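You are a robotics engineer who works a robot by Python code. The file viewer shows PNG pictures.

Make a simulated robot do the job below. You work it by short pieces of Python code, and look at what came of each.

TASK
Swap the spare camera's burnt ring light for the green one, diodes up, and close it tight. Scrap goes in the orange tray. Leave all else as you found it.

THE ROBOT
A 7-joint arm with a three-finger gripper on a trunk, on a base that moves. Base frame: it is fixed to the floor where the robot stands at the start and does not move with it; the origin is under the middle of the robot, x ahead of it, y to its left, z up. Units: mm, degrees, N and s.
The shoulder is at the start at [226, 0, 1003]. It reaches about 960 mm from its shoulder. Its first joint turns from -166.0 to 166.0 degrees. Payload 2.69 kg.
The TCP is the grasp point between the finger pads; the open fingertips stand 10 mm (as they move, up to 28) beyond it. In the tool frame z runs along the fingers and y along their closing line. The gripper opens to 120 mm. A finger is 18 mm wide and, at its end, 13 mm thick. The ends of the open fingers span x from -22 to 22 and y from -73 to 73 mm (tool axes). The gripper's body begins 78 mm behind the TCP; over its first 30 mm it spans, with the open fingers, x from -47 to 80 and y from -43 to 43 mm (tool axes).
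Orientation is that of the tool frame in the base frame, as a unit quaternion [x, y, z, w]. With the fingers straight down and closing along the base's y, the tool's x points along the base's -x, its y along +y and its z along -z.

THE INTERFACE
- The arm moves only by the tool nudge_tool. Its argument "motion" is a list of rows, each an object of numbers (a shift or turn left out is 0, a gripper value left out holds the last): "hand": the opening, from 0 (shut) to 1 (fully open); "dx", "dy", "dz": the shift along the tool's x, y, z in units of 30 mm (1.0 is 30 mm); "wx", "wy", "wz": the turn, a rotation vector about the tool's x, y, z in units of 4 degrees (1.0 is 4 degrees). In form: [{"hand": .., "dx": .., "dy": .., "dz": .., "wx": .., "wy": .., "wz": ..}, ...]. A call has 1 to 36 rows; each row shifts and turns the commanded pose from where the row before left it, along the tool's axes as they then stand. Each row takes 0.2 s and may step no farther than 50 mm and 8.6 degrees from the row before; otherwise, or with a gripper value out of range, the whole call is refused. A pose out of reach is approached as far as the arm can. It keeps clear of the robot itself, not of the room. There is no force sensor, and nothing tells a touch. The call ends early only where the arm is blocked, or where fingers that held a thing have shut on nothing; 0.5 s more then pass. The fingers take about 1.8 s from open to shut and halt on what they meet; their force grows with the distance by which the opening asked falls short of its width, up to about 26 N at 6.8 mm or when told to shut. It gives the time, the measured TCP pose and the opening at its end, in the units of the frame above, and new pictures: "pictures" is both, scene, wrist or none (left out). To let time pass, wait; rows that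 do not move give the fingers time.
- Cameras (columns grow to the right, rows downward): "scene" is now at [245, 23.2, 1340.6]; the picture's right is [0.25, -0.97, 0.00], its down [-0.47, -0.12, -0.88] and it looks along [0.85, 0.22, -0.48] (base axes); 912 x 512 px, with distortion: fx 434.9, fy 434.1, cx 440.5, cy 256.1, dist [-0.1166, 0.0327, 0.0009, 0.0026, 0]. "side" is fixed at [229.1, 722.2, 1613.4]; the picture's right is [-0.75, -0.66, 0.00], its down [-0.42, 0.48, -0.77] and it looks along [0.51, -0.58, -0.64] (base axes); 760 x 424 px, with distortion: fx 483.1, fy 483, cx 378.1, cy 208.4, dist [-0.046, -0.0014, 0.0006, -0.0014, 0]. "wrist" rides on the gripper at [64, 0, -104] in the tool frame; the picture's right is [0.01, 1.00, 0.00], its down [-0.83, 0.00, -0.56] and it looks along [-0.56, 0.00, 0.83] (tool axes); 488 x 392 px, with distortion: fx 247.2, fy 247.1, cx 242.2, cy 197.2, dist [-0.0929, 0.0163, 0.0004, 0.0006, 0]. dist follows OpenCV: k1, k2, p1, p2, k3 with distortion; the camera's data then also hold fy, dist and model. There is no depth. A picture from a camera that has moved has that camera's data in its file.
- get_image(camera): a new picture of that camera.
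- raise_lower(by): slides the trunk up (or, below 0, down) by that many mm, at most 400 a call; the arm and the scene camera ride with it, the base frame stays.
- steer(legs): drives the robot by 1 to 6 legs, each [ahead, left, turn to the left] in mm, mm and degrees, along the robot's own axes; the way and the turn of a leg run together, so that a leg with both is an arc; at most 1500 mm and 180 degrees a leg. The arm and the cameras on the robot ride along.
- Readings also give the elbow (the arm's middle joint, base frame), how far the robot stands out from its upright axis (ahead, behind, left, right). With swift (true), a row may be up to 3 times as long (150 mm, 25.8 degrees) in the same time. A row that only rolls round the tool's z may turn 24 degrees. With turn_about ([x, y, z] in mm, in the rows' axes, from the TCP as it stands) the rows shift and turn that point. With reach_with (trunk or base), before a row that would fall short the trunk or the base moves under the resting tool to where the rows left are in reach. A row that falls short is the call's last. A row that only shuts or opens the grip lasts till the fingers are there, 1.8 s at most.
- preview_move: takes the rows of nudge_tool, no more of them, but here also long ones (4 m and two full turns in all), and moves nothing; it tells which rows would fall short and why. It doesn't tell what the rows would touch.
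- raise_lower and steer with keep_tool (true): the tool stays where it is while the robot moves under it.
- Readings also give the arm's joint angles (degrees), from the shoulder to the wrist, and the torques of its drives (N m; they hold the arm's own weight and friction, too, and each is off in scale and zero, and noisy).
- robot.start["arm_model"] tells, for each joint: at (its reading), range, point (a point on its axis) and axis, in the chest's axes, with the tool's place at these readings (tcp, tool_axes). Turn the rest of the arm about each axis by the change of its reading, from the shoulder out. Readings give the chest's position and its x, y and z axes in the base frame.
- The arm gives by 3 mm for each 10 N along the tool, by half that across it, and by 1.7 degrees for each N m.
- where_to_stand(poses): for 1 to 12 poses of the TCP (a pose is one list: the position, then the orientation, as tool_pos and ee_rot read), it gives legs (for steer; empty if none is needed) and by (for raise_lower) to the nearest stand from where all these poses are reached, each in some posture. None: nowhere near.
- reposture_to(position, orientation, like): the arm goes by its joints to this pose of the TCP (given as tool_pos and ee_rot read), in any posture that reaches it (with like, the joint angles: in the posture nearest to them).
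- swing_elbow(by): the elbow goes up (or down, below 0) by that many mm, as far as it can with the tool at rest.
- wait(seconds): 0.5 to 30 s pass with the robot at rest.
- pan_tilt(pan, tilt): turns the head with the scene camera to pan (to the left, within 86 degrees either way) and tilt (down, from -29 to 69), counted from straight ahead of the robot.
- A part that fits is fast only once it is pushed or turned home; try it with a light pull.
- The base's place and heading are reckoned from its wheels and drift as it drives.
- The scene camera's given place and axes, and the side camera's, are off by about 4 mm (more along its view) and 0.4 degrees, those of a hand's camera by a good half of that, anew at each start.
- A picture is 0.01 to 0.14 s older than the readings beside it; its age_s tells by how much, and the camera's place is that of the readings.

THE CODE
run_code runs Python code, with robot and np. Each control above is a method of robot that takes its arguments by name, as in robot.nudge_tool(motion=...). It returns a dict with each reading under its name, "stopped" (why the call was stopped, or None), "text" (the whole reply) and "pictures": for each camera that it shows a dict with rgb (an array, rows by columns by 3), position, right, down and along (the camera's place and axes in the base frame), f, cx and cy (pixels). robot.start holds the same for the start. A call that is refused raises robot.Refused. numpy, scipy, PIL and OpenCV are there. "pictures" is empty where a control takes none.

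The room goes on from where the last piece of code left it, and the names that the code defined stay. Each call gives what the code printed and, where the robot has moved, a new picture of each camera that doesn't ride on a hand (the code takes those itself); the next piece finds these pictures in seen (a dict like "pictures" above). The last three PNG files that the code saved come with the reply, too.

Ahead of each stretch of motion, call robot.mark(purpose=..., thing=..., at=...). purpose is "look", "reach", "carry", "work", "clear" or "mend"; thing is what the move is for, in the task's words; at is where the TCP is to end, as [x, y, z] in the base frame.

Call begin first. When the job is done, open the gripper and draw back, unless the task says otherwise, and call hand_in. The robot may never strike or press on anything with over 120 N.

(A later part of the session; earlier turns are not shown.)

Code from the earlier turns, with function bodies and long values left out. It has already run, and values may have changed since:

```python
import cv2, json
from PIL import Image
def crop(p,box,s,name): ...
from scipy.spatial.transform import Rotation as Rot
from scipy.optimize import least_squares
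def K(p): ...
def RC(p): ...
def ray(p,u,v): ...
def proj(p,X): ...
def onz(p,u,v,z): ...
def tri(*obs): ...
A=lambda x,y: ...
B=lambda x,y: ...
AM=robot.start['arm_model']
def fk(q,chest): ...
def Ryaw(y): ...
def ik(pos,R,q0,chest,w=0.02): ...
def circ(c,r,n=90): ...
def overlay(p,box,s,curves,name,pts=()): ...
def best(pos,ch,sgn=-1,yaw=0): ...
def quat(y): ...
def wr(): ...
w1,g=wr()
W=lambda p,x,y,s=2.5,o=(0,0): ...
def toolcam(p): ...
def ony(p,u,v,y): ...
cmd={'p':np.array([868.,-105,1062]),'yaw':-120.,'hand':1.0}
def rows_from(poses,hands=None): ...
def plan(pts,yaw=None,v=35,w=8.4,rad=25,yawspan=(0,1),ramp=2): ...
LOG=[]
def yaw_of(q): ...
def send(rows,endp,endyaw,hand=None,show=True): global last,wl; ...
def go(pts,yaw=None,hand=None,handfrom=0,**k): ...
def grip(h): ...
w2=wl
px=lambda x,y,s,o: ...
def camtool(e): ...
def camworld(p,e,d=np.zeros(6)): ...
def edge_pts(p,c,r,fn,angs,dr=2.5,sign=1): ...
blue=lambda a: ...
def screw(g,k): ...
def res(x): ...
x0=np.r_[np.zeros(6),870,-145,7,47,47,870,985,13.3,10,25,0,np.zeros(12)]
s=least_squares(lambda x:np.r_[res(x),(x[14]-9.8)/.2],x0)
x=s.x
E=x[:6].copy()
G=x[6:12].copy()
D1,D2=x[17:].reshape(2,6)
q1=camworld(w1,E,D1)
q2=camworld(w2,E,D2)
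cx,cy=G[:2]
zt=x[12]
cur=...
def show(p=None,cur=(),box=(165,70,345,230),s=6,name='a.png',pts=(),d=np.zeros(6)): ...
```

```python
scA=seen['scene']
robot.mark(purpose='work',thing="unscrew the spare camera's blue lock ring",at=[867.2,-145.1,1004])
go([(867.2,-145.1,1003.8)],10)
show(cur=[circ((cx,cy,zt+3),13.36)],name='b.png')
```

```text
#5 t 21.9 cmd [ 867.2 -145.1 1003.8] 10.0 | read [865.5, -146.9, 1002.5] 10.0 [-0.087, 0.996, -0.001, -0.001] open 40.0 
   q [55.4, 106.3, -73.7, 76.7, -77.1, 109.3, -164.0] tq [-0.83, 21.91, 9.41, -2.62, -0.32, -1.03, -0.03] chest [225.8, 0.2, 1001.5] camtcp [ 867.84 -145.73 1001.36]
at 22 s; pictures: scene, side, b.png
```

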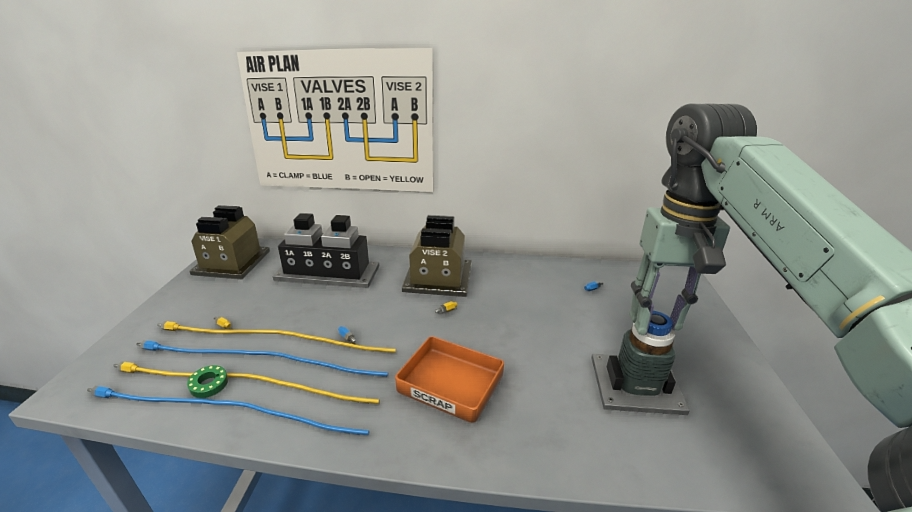

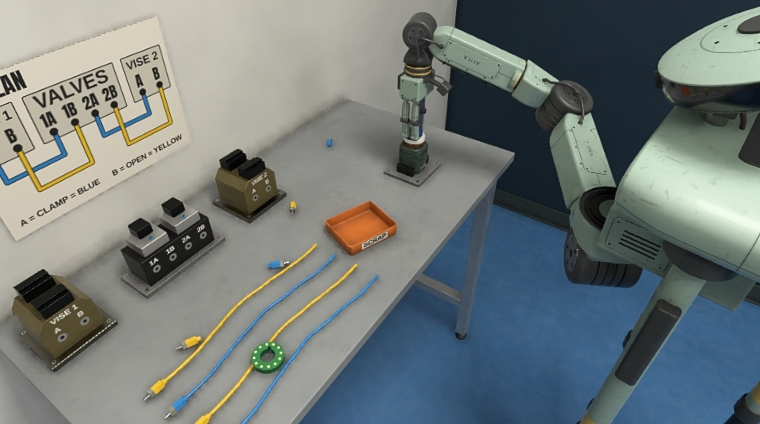

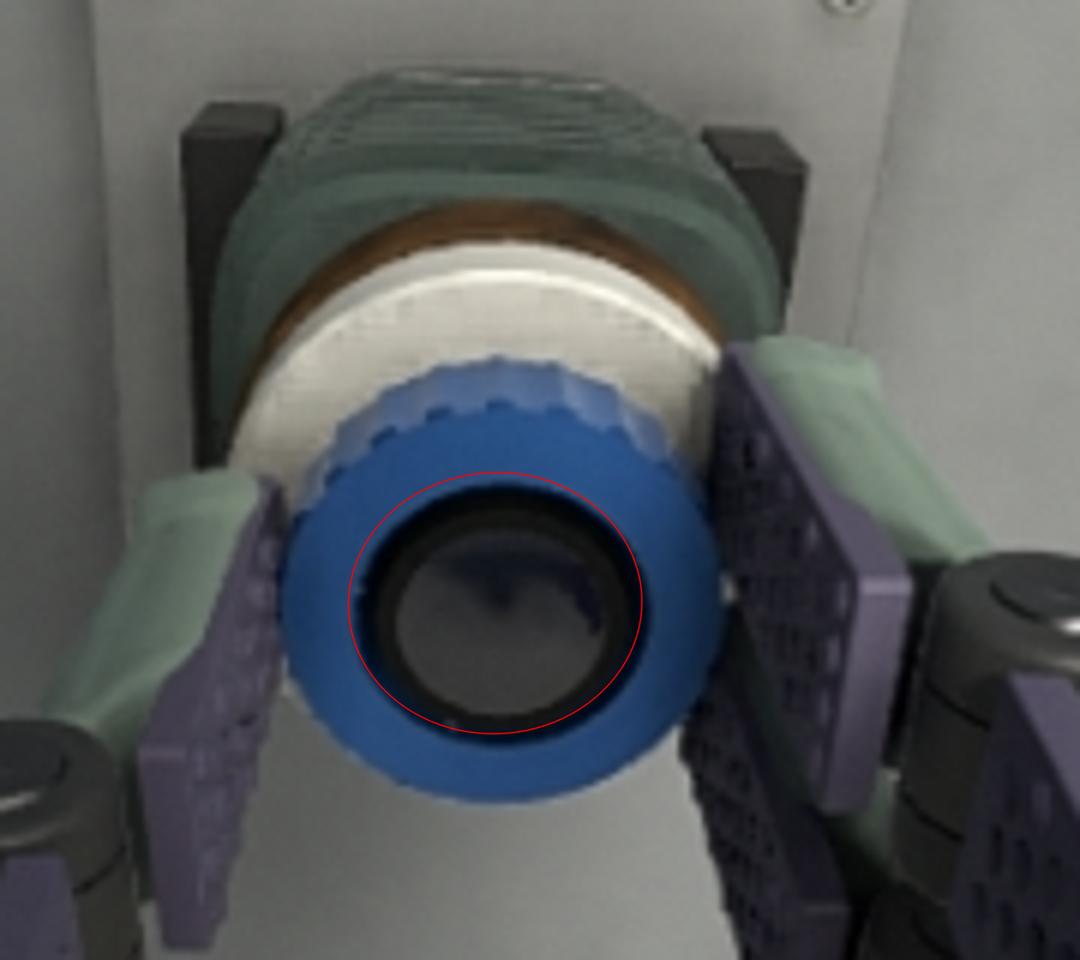

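```python
def axes_pts(q):
    T=np.eye(4);pts=[];ax=[]
    for i in range(7):
        a=np.array(AM['axis'][i]);a=a/np.linalg.norm(a);p=np.array(AM['point'][i])
        pts.append((T@np.r_[p,1])[:3]);ax.append(T[:3,:3]@a)
        R=Rot.from_rotvec(a*np.radians(q[i]-AM['at'][i])).as_matrix()
        M=np.eye(4);M[:3,:3]=R;M[:3,3]=p-R@p;T=T@M
    return np.array(ax),np.array(pts)/1000,(T@np.r_[AM['tcp'],1])[:3]/1000
def greg(q):
    ax,p,t=axes_pts(q);cols=[]
    for X,n in((p[3],3),(p[5],4)):
        cols.append([ax[i]@np.cross(X-p[i],[0,0,9.81]) if i<n else 0 for i in range(7)])
    return np.array(cols).T
FREE=[([-18.1,119.9,-50.7,105.3,-47.0,113.4,-36.4],[0.02,11.93,5.0,-5.39,-.09,-.1,.04]),([51.2,117.1,-79.1,71.0,-66.7,107.9,-33.7],[-0.51,20.1,6.25,-3.07,-0.19,-0.07,0.08]),(LOG[1]['q'],LOG[1]['tq']),(LOG[2]['q'],LOG[2]['tq'])]
def fitg():
    global mg,off
    Am=np.vstack([greg(q) for q,t in FREE]);b=np.concatenate([t for q,t in FREE])
    mg=np.linalg.lstsq(Am,b,rcond=None)[0];r=(b-Am@mg).reshape(-1,7);off=r[1:].mean(0);return r-off
print(fitg(),mg)
def force(p):
    ax,pt,t=axes_pts(p['q']);t=t+[0,0,-.022];J=np.array([np.cross(ax[i],t-pt[i]) for i in range(7)])
    r=np.array(p['tq'])-greg(p['q'])@mg-off;w=1/np.array([.4,.5,.3,.25,.1,.1])
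    F=np.linalg.lstsq(J[:6]*w[:,None],r[:6]*w,rcond=None)[0];return F.round(1),round(r[6],2)
for p in LOG[1:]: print(force(p))
```

```text
[[ 0.11 -1.58 -0.13 -0.41 -0.02 -0.02  0.01]
 [-0.42  0.4  -0.21  0.21 -0.12  0.01  0.05]
 [ 0.08 -0.13  0.06 -0.1   0.05 -0.02 -0.05]
 [ 0.34 -0.26  0.15 -0.11  0.07  0.    0.01]] [3.52 1.99]
(array([0. , 0.1, 0.1]), np.float64(-0.05))
(array([-0.1,  0. ,  0.2]), np.float64(0.01))
(array([-0.7,  1. ,  0.1]), np.float64(0.03))
(array([-3.1, -0.8,  1.1]), np.float64(-0.02))
(array([3.8, 0.7, 4.7]), np.float64(-0.06))
at 22 s; pictures: none, as the robot has not moved
```

```python
def roll(y0,y1,p,w=23.5,ramp=1):
    for n in range(1,100):
        wts=np.array([min(1,(i+1)/(ramp+1),(n-i)/(ramp+1)) for i in range(n)]);f=np.cumsum(wts)/wts.sum()
        if abs(y1-y0)*wts.max()/wts.sum()<=w: break
    return [(np.array(p,float),y0+(y1-y0)*a) for a in f]
robot.mark(purpose='work',thing="unscrew the spare camera's blue lock ring",at=[867.2,-145.1,1005])
p0=cmd['p'].copy();p1=np.array([867.2,-145.2,1002.0])
ps=[(p0,10)]+roll(10,-312,p0)+[(p1,-318)]
hs=[0.44]+[None]*(len(ps)-1)
send(rows_from(ps,hs),p1,-318,0.44); FREE.append((wl['q'],wl['tq']));fitg()
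show(cur=[circ((cx,cy,zt+1.4),13.36)],name='a.png')
```

```text
#6 t 26.4 cmd [ 867.2 -145.2 1002. ] -318 | read [867.1, -146.2, 1003.9] 41.9 [-0.358, 0.934, -0.002, 0.0] open 53.1 
   q [57.3, 116.8, -86.5, 76.9, -64.5, 98.8, 160.5] tq [0.19, 19.64, 6.85, -3.83, 0.02, -0.03, -0.03] chest [224.1, -0.3, 1002.0] camtcp [ 866.55 -146.01 1001.71]
at 26 s; pictures: scene, side, a.png
```

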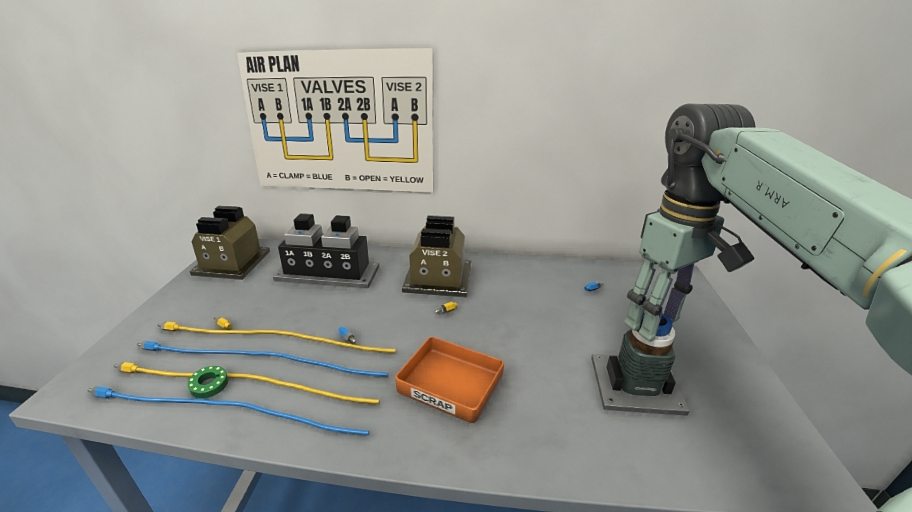

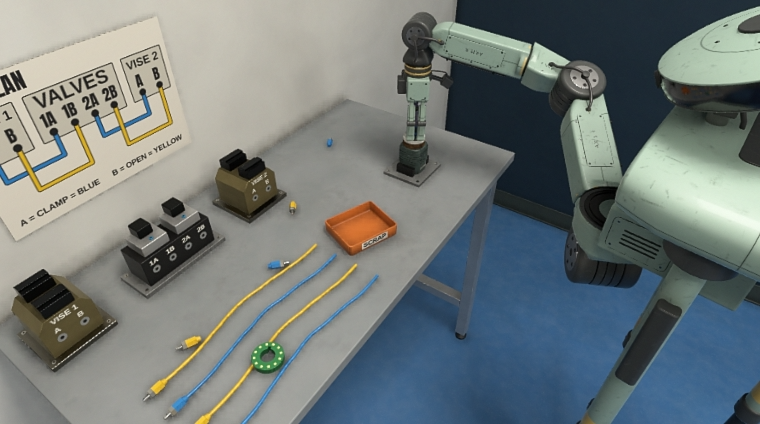

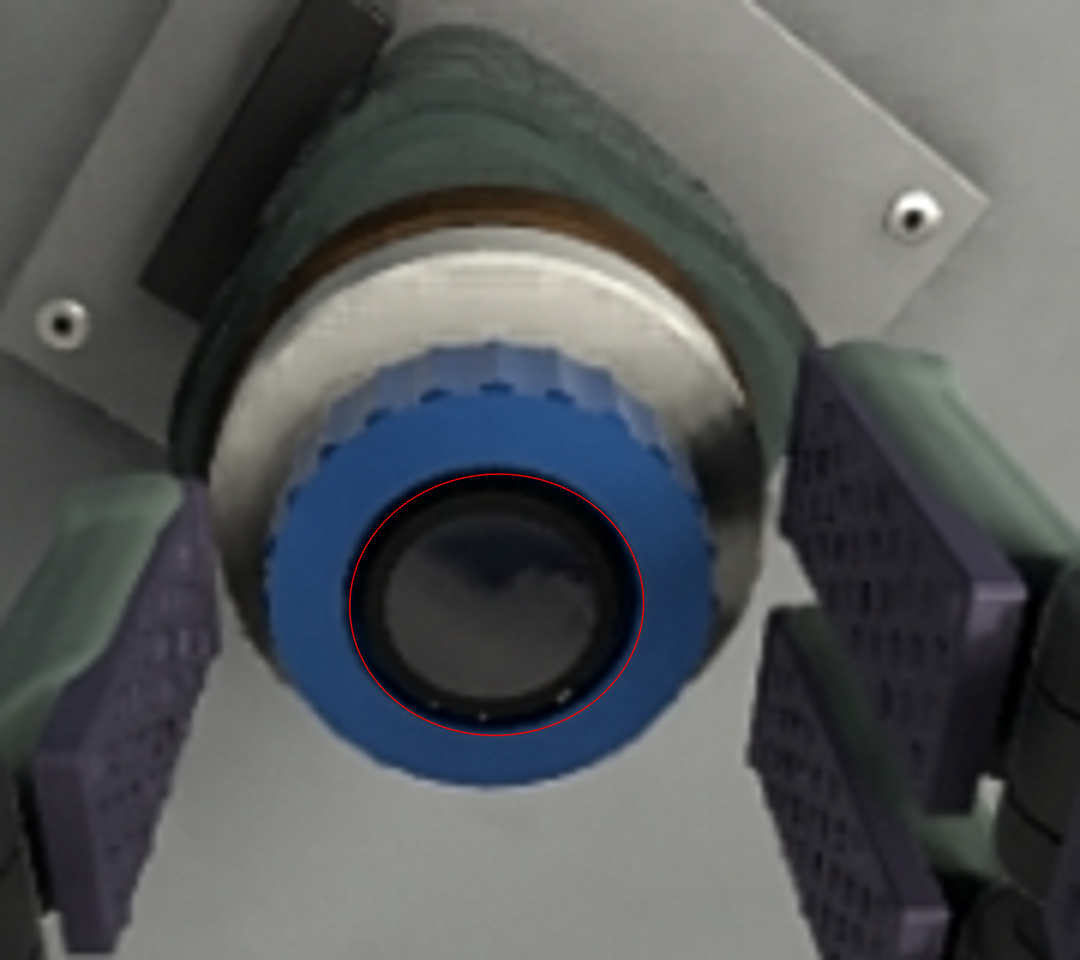

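```python
robot.mark(purpose='work',thing="unscrew the spare camera's blue lock ring",at=[867.2,-145.1,1005])
grip(0.25);print(force(wl));wg2=wl
show(cur=[circ((cx,cy,zt+1.4),13.36)],name='a.png')
go([(867.1,-145.2,1004.2)],-170);print(force(wl))
show(cur=[circ((cx,cy,zt+2),13.36)],name='b.png')
```

```text
#7 t 27.1 cmd [ 867.2 -145.2 1002. ] -318 | read [867.3, -146.5, 1004.0] 41.8 [-0.357, 0.934, -0.002, 0.002] open 38.9 
   q [57.4, 116.9, -86.5, 77.0, -64.6, 98.8, 160.5] tq [-0.2, 19.54, 7.0, -3.63, 0.26, 0.12, 0.02] chest [224.2, -0.4, 1002.0] camtcp [ 867.02 -146.05 1001.95]
(array([-1.1,  0.7,  0.3]), np.float64(0.0))
#8 t 31.4 cmd [ 867.1 -145.2 1004.2] -170.0 | read [867.8, -145.9, 1002.9] -170.1 [0.996, 0.086, 0.001, -0.001] open 38.9 
   q [56.1, 109.0, -76.9, 76.7, -73.7, 106.3, 15.4] tq [0.04, 20.89, 8.45, -2.74, -0.31, -0.35, -0.02] chest [224.3, -0.4, 1001.9] camtcp [ 866.94 -145.55 1000.96]
(array([ 1.4, -0.2,  2.6]), np.float64(-0.04))
at 31 s; pictures: scene, side, a.png, b.png
```

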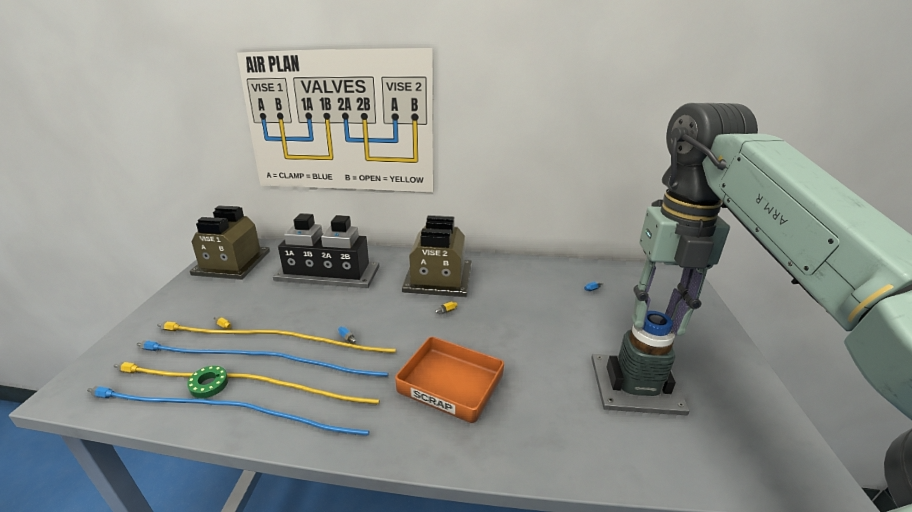

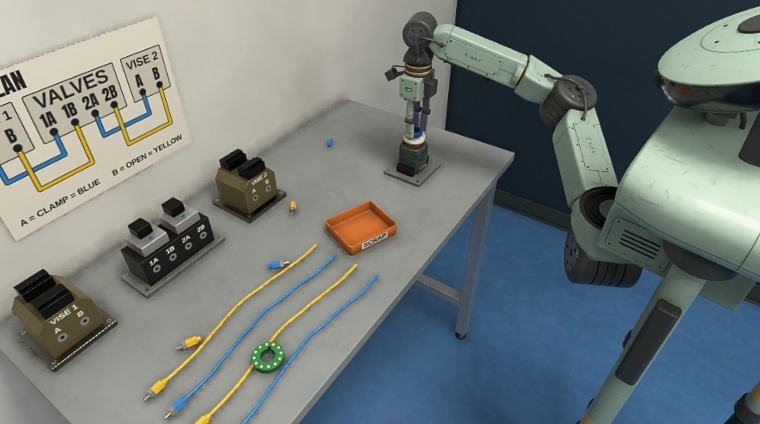

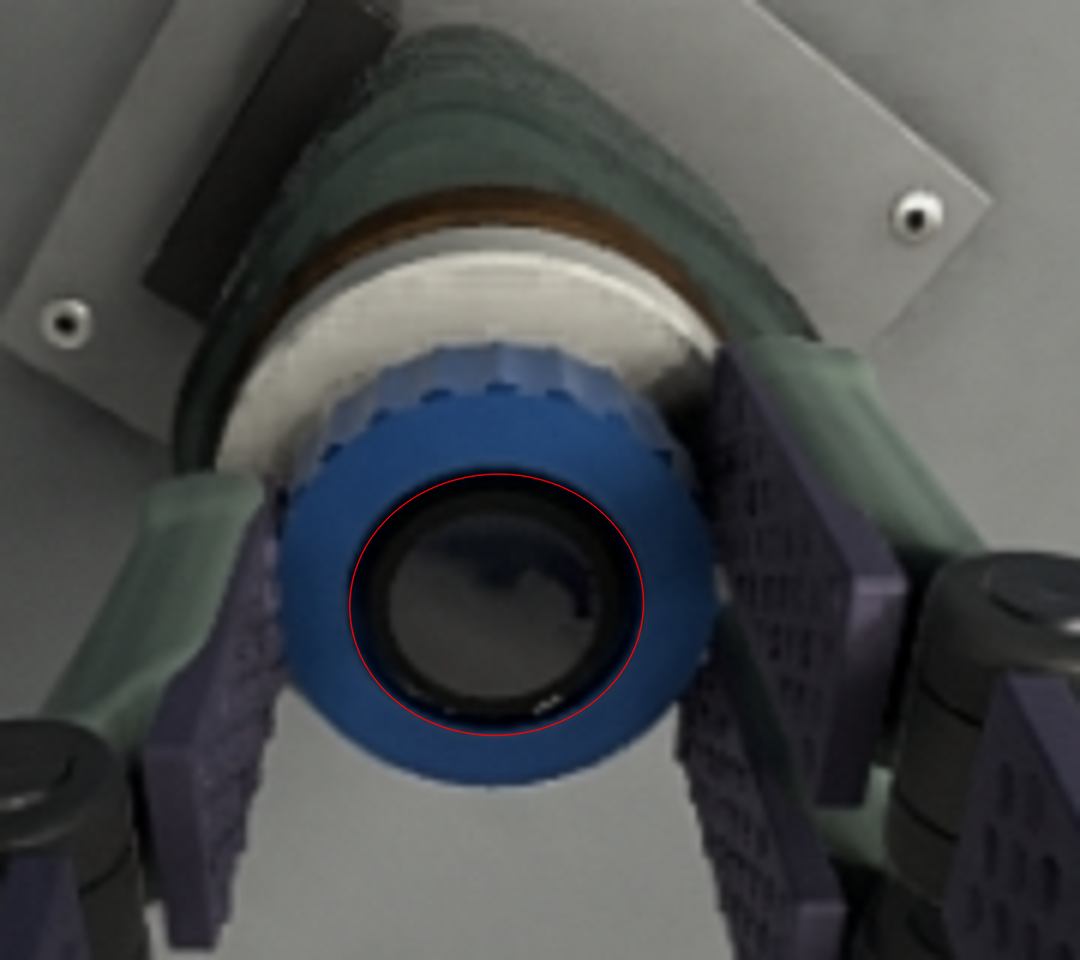

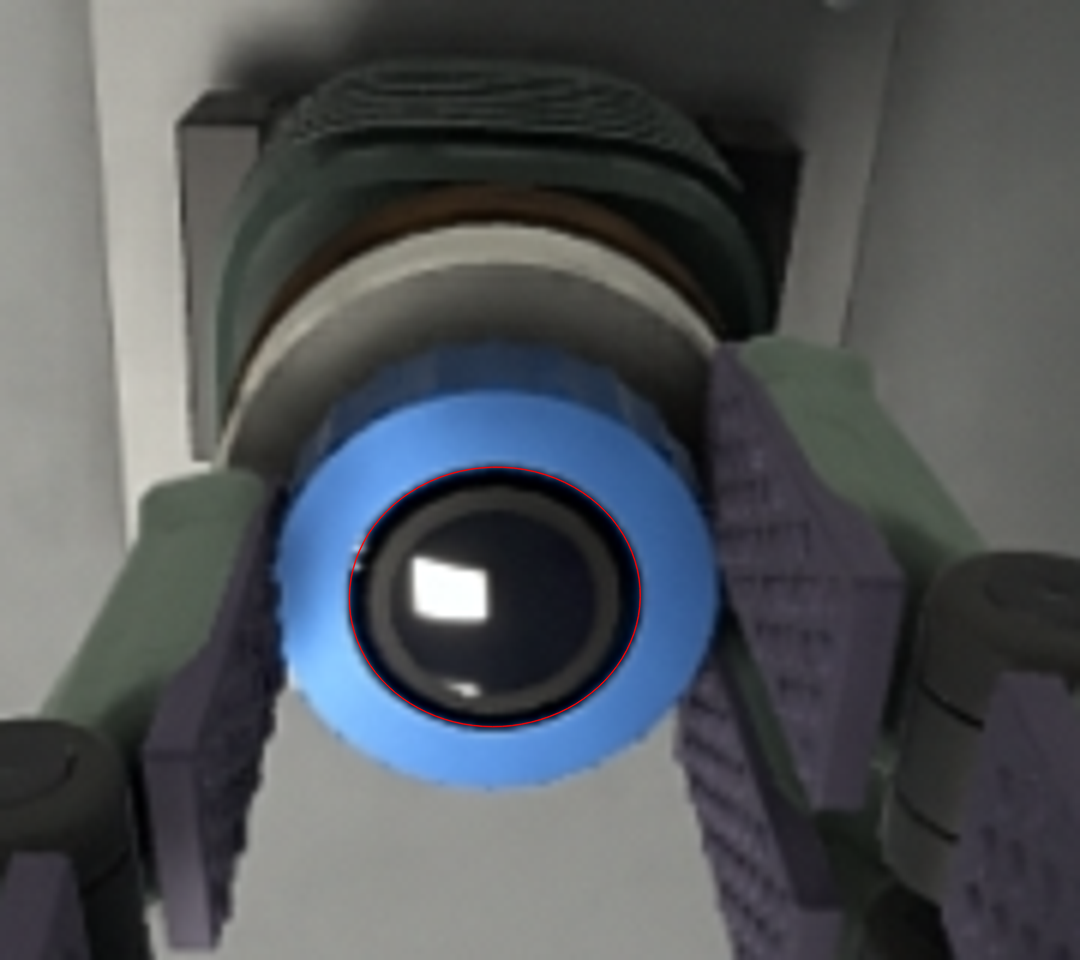

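```python
go([(867.1,-145.2,1005.2)],-80);print(force(wl))
show(cur=[circ((cx,cy,zt+2.3),13.36)],name='a.png')
if force(wl)[0][2]>1.8:
    go([(867.1,-145.2,1005.9)],10);print(force(wl))
    show(cur=[circ((cx,cy,zt+2.7),13.36)],name='b.png')
```

```text
#9 t 34.3 cmd [ 867.1 -145.2 1005.2] -80.0 | read [868.0, -145.9, 1003.3] -80.2 [0.644, 0.765, 0.0, -0.001] open 38.9 
   q [55.9, 109.1, -77.1, 76.4, -73.6, 106.4, -74.7] tq [-0.17, 21.55, 8.0, -3.06, -0.05, -0.15, -0.04] chest [225.8, -0.2, 1003.5] camtcp [ 867.95 -145.93 1003.4 ]
(array([0.4, 0. , 2.7]), np.float64(-0.06))
#10 t 37.2 cmd [ 867.1 -145.2 1005.9] 10.0 | read [867.3, -145.9, 1004.5] 9.8 [-0.085, 0.996, 0.0, -0.002] open 38.9 
   q [55.0, 106.2, -73.5, 76.3, -77.3, 109.5, -163.8] tq [-0.45, 22.71, 9.48, -2.61, -0.42, -0.37, 0.05] chest [226.0, -0.3, 1003.4] camtcp [ 868.66 -145.19 1002.95]
(array([ 1.8, -0.4,  5.9]), np.float64(0.03))
at 37 s; pictures: scene, side, a.png, b.png
```

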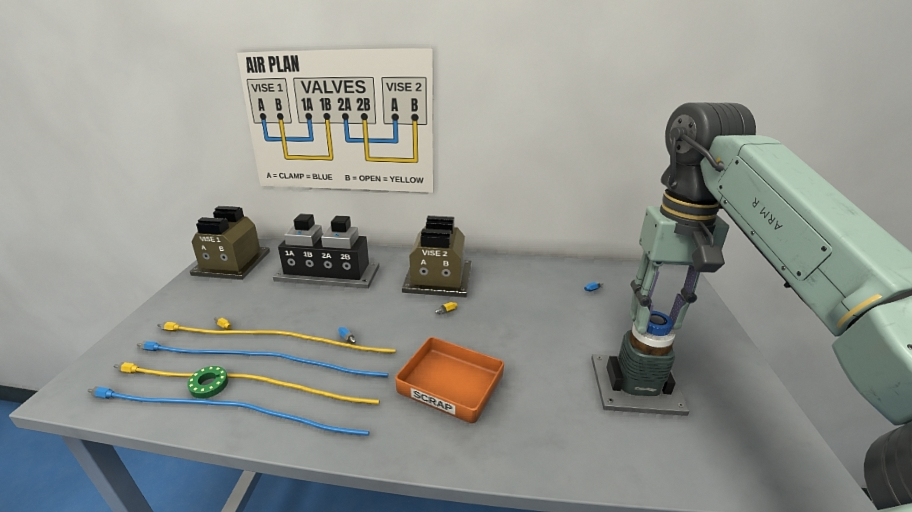

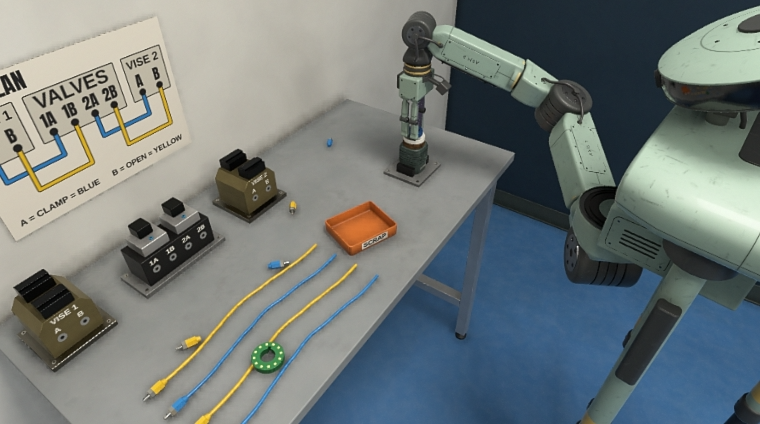

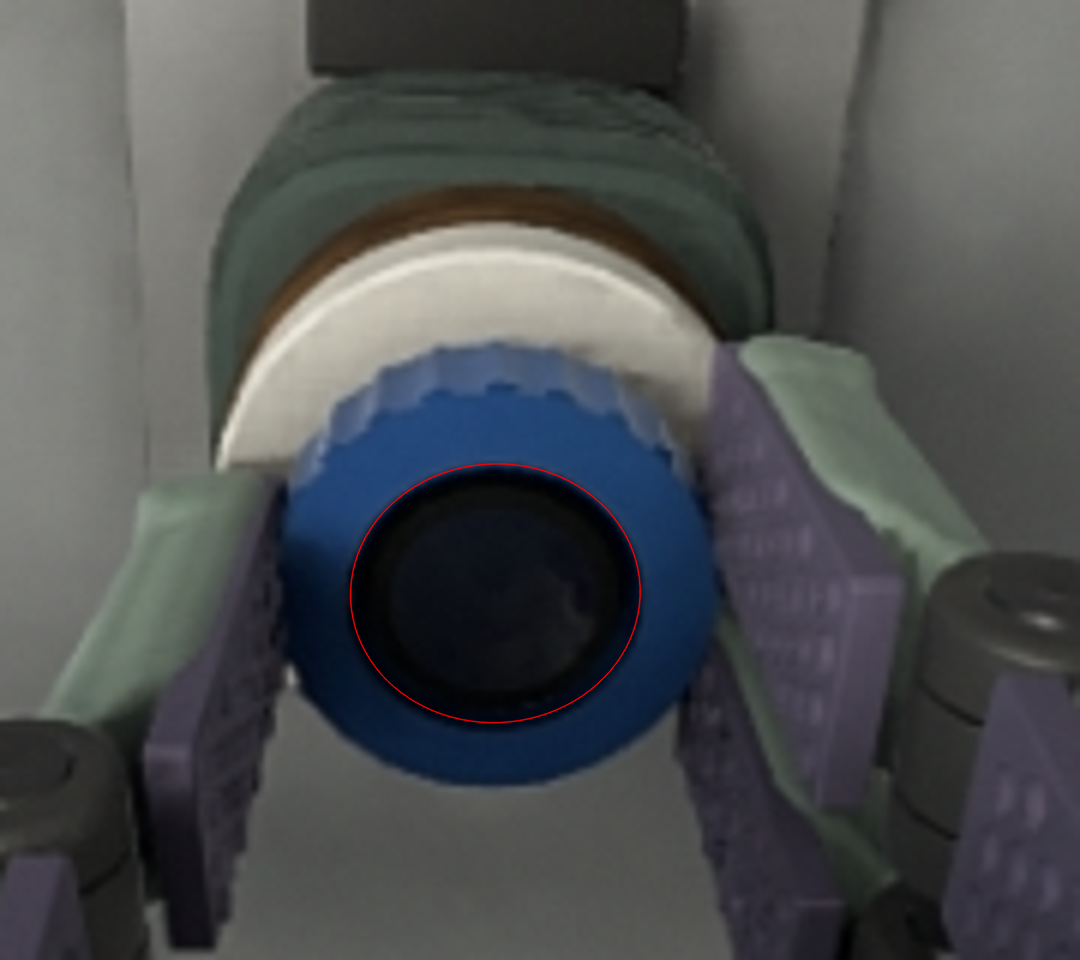

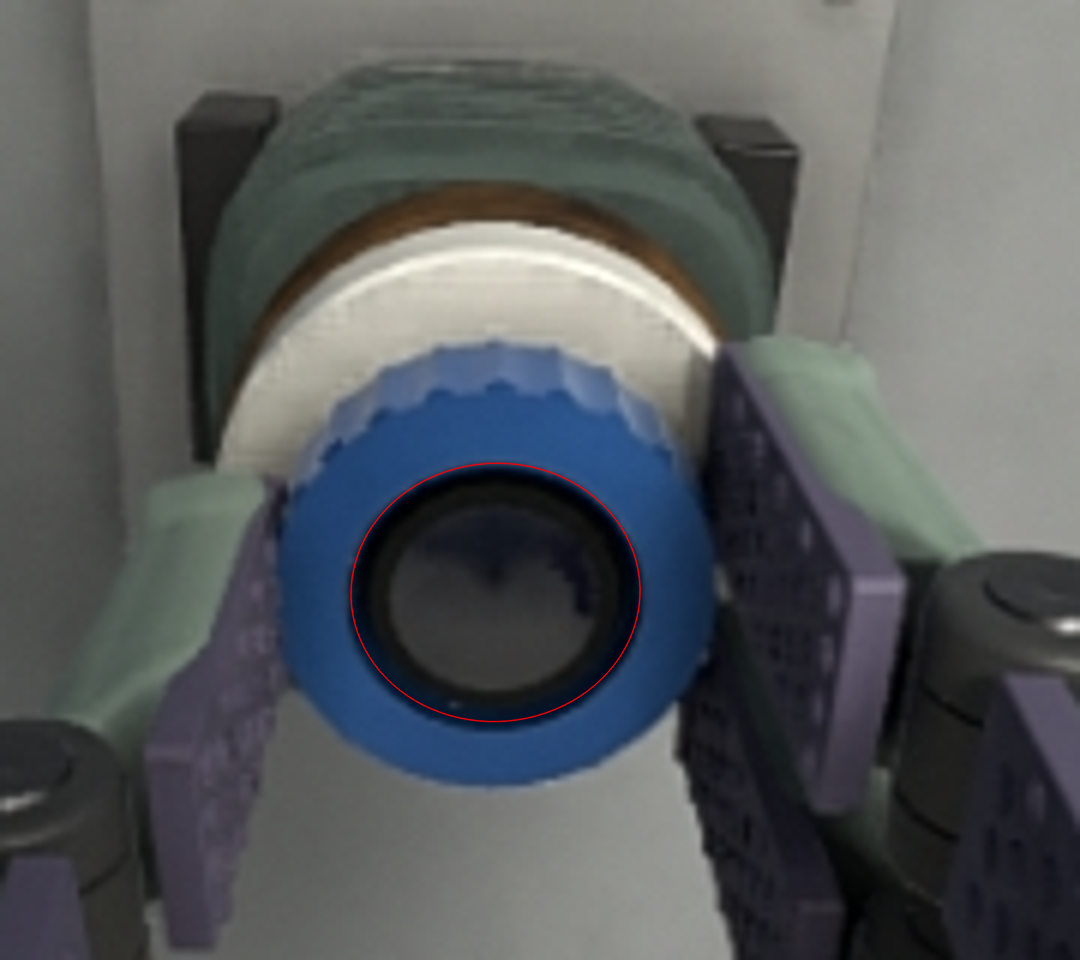

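```python
robot.mark(purpose='work',thing="unscrew the spare camera's blue lock ring",at=[867.1,-145.2,1007])
def rewind(y1,z):
    p0=cmd['p'].copy();y0=cmd['yaw'];p1=np.array([p0[0],p0[1],z]);sg=np.sign(y1-y0)
    ps=[(p0,y0),(p1,y0+sg*6)]+roll(y0+sg*6,y1,p1)+[(p1,y1)]
    hs=[0.44]+[None]*(len(ps)-2)+[None]
    send(rows_from(ps[:-1],hs[:-1]),p1,y1,0.44)
rewind(-318,1003.3)
grip(0.25);print(force(wl))
go([(867.1,-145.2,1005.9)],-200);print(force(wl))
show(cur=[circ((cx,cy,zt+3.2),13.36)],name='a.png')
```

```text
#11 t 41.4 cmd [ 867.1 -145.2 1003.3] -318 | read [867.4, -146.1, 1004.0] 41.6 [-0.355, 0.935, 0.001, 0.001] open 52.3 
   q [57.3, 119.6, -90.0, 76.4, -61.0, 96.6, 159.3] tq [0.59, 19.82, 6.86, -4.08, 0.08, -0.08, 0.03] chest [225.8, -0.2, 1003.0] camtcp [ 868.29 -145.56 1004.37]
#12 t 42.4 cmd [ 867.1 -145.2 1003.3] -318 | read [867.8, -146.1, 1004.0] 41.9 [-0.358, 0.934, 0.001, 0.002] open 40.2 
   q [57.3, 119.6, -90.0, 76.5, -61.0, 96.5, 159.1] tq [0.53, 19.0, 6.46, -4.12, 0.15, 0.6, -0.01] chest [226.0, -0.2, 1003.0] camtcp [ 869.02 -145.38 1003.89]
(array([-2.6, -0.3,  0.3]), np.float64(-0.03))
#13 t 46.1 cmd [ 867.1 -145.2 1005.9] -200.0 | read [868.5, -145.3, 1006.0] 159.9 [0.985, -0.175, -0.004, -0.002] open 40.2 
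   q [56.0, 109.9, -78.0, 76.2, -72.4, 105.9, 45.0] tq [1.88, 22.43, 8.6, -4.02, -1.07, -0.28, -0.05] chest [226.0, -0.1, 1003.0] camtcp [ 866.57 -144.2  1003.75]
(array([ 2.4, -3.4,  5.2]), np.float64(-0.07))
at 46 s; pictures: scene, side, a.png
```

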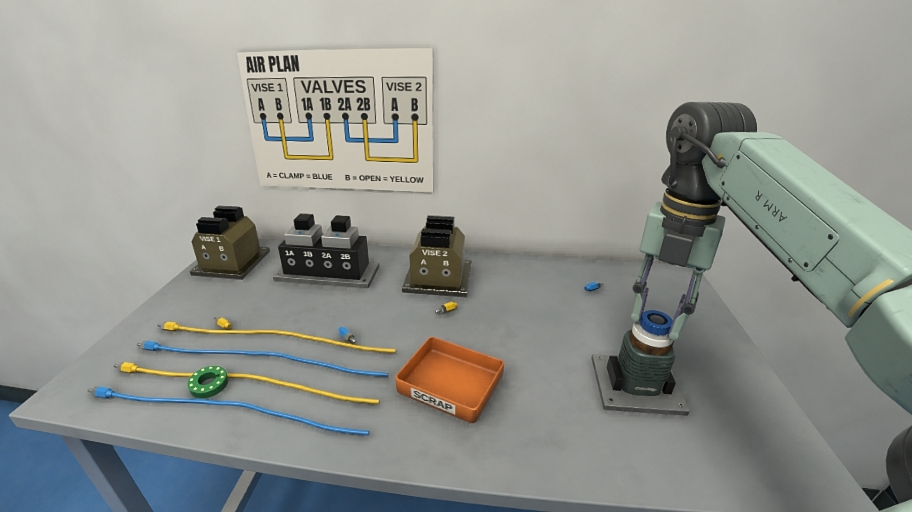

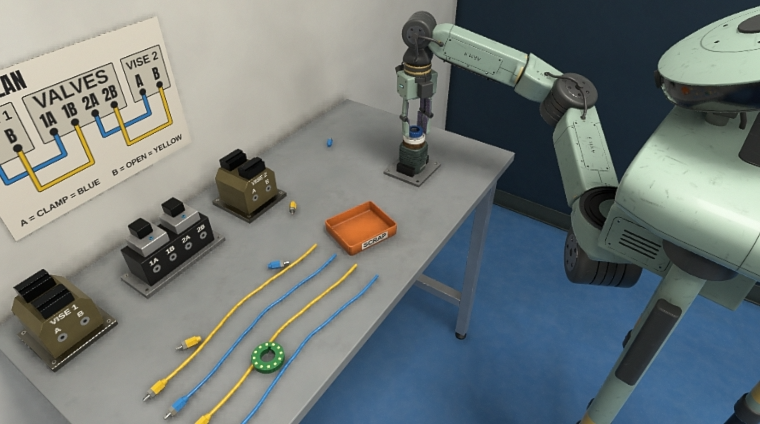

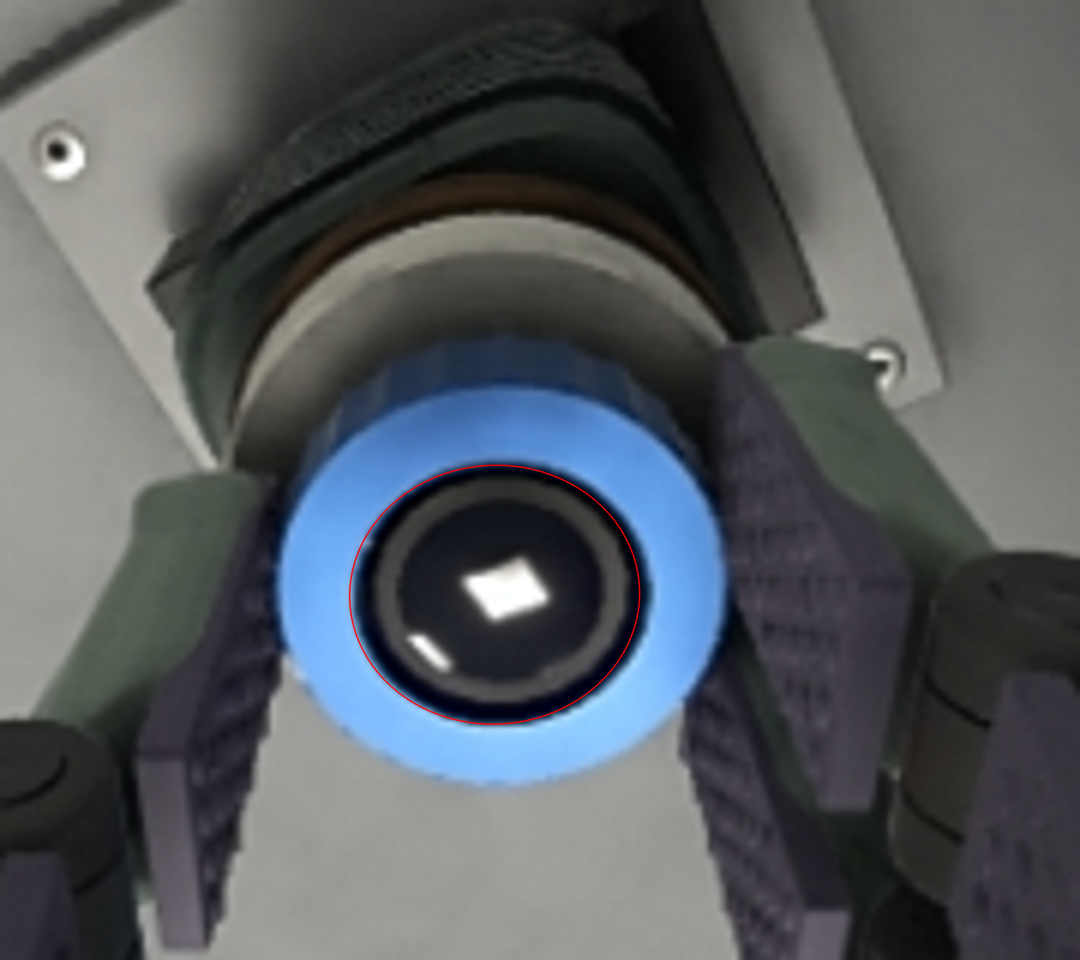

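```python
go([(867.1,-145.2,1006.5)],-95);print(force(wl))
show(cur=[circ((cx,cy,zt+3.6),13.36)],name='a.png')
if force(wl)[0][2]>1.8:
    go([(867.1,-145.2,1007.1)],10);print(force(wl))
    show(cur=[circ((cx,cy,zt+4.1),13.36)],name='b.png')
```

```text
#14 t 49.4 cmd [ 867.1 -145.2 1006.5] -95.0 | read [867.5, -146.6, 1004.7] -95.2 [0.738, 0.674, -0.002, -0.003] open 39.9 
   q [55.8, 108.9, -76.6, 76.3, -74.0, 107.1, -59.8] tq [-1.34, 22.42, 9.24, -3.16, -0.14, -0.77, -0.01] chest [226.0, -0.4, 1003.3] camtcp [ 867.58 -147.16 1003.33]
(array([2.7, 1. , 5.1]), np.float64(-0.03))
#15 t 52.9 cmd [ 867.1 -145.2 1007.1] 10.0 | read [868.1, -146.0, 1006.0] 10.0 [-0.087, 0.996, -0.001, 0.002] open 39.9 
   q [54.8, 105.6, -72.4, 76.4, -78.4, 110.1, -164.0] tq [-0.94, 21.5, 8.48, -1.11, 0.98, 0.56, -0.07] chest [226.1, -0.4, 1003.0] camtcp [ 868.66 -145.07 1006.14]
(array([-4. ,  2.8,  2.9]), np.float64(-0.09))
at 53 s; pictures: scene, side, a.png, b.png
```

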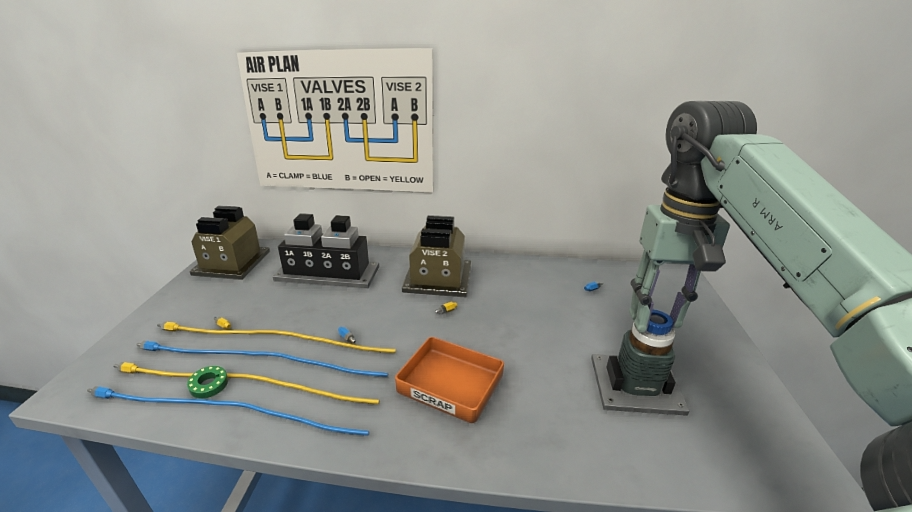

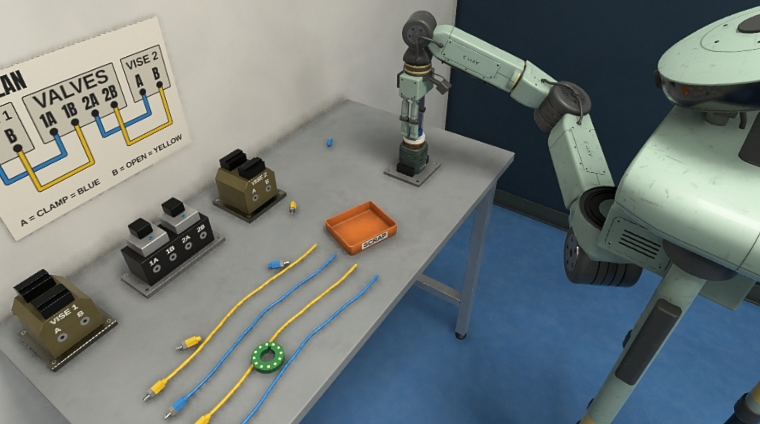

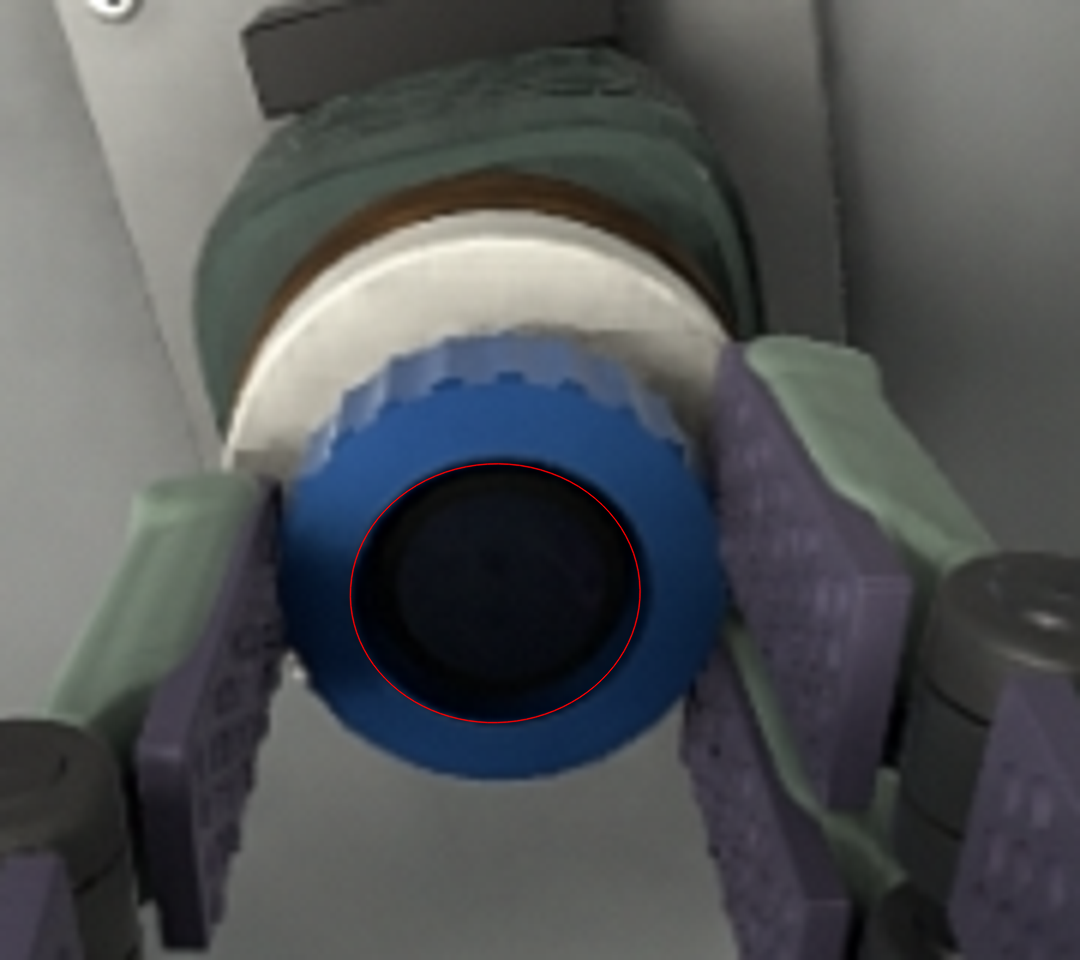

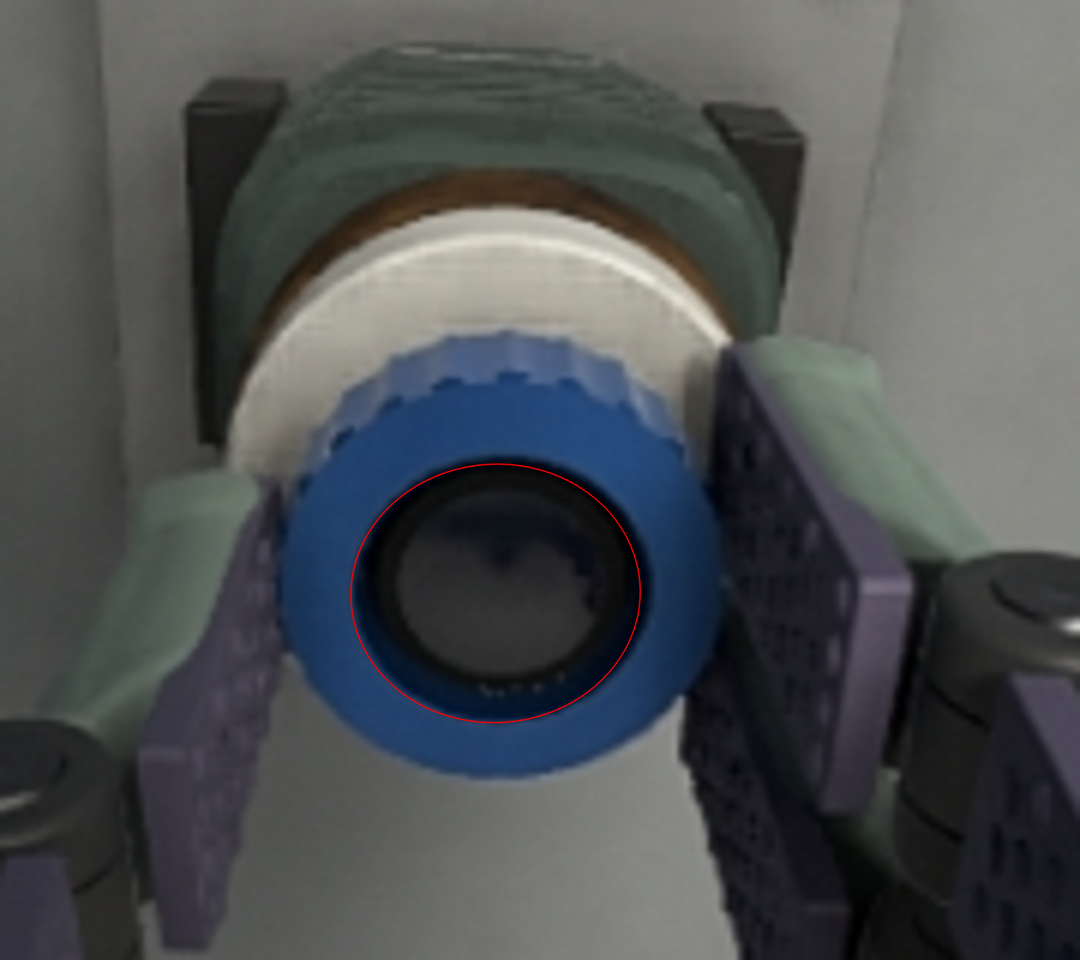

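```python
robot.mark(purpose='work',thing="unscrew the spare camera's blue lock ring",at=[867.1,-145.2,1008])
rewind(-318,1004.4)
grip(0.25);print(force(wl))
go([(867.1,-145.2,1007.2)],-200);print(force(wl))
show(cur=[circ((cx,cy,zt+4.6),13.36)],name='a.png')
```

```text
#16 t 57.1 cmd [ 867.1 -145.2 1004.4] -318 | read [867.1, -146.3, 1004.1] 41.8 [-0.357, 0.934, 0.0, 0.001] open 53.4 
   q [57.2, 117.9, -87.9, 76.6, -63.2, 98.1, 160.0] tq [-0.47, 19.86, 6.93, -4.44, 0.04, -0.01, -0.05] chest [225.9, -0.3, 1003.4] camtcp [ 869.08 -144.64 1002.92]
#17 t 57.9 cmd [ 867.1 -145.2 1004.4] -318 | read [867.3, -146.8, 1004.2] 41.8 [-0.357, 0.934, -0.001, 0.001] open 40.3 
   q [57.2, 117.9, -87.9, 76.6, -63.3, 98.0, 159.9] tq [-0.44, 19.7, 7.04, -3.35, 0.48, 0.08, -0.01] chest [225.8, -0.4, 1003.4] camtcp [ 869.35 -145.23 1002.97]
(array([-1.3,  1.6,  0.1]), np.float64(-0.03))
#18 t 61.6 cmd [ 867.1 -145.2 1007.2] -200.0 | read [866.9, -146.2, 1007.8] 159.8 [0.984, -0.175, -0.001, -0.002] open 40.3 
   q [55.8, 109.3, -76.8, 76.0, -73.5, 106.9, 45.2] tq [0.38, 20.75, 7.18, -2.62, -0.17, 0.05, -0.03] chest [224.6, -0.7, 1002.6] camtcp [ 867.49 -144.99 1006.47]
(array([-0.3, -0.6,  0.6]), np.float64(-0.05))
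at 62 s; pictures: scene, side, a.png
```

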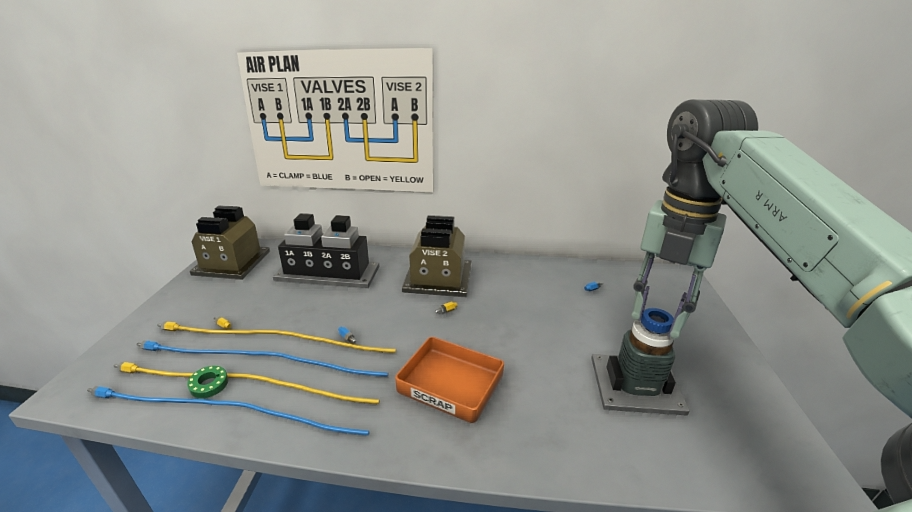

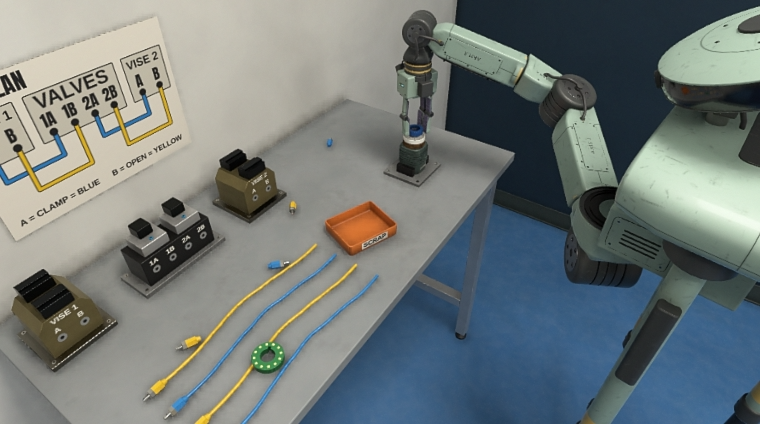

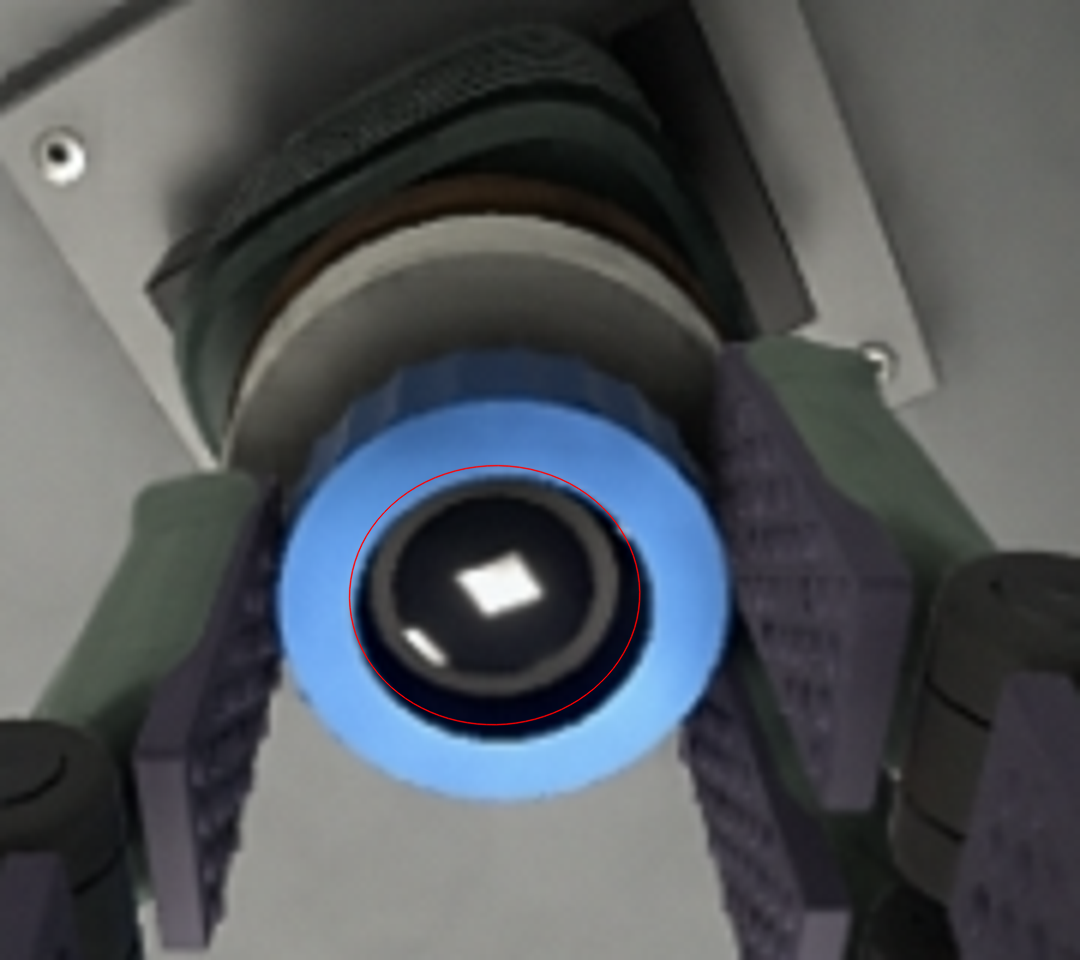

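```python
from scipy.ndimage import gaussian_filter
def ortho(q,z,xr,yr,st=1.0):
    xs=np.arange(xr[0],xr[1],st);ys=np.arange(yr[0],yr[1],st);X,Y=np.meshgrid(xs,ys[::-1])
    Pw=np.c_[X.ravel(),Y.ravel(),np.full(X.size,z)]
    Xc=(Pw-q['position'])@RC(q).T;x=Xc[:,0]/Xc[:,2];y=Xc[:,1]/Xc[:,2];r2=x*x+y*y;k1,k2,p1,p2,_=q['dist'];f=1+k1*r2+k2*r2*r2
    u=q['f']*(x*f+2*p1*x*y+p2*(r2+2*x*x))+q['cx'];v=q['fy']*(y*f+p1*(r2+2*y*y)+2*p2*x*y)+q['cy']
    return cv2.remap(q['rgb'],u.reshape(X.shape).astype(np.float32),v.reshape(X.shape).astype(np.float32),cv2.INTER_CUBIC)
ims=[ortho(camworld(LOG[i],E),859,(700,1050),(-320,30)) for i in (0,1,10,9,8,18)]
Image.fromarray(np.vstack([np.hstack(ims[:3]),np.hstack(ims[3:])])).resize((1575,1050)).save('a.png')
crop(LOG[18],(0,0,488,392),2.5,'b.png')
```

```text
at 62 s; pictures: a.png, b.png
```

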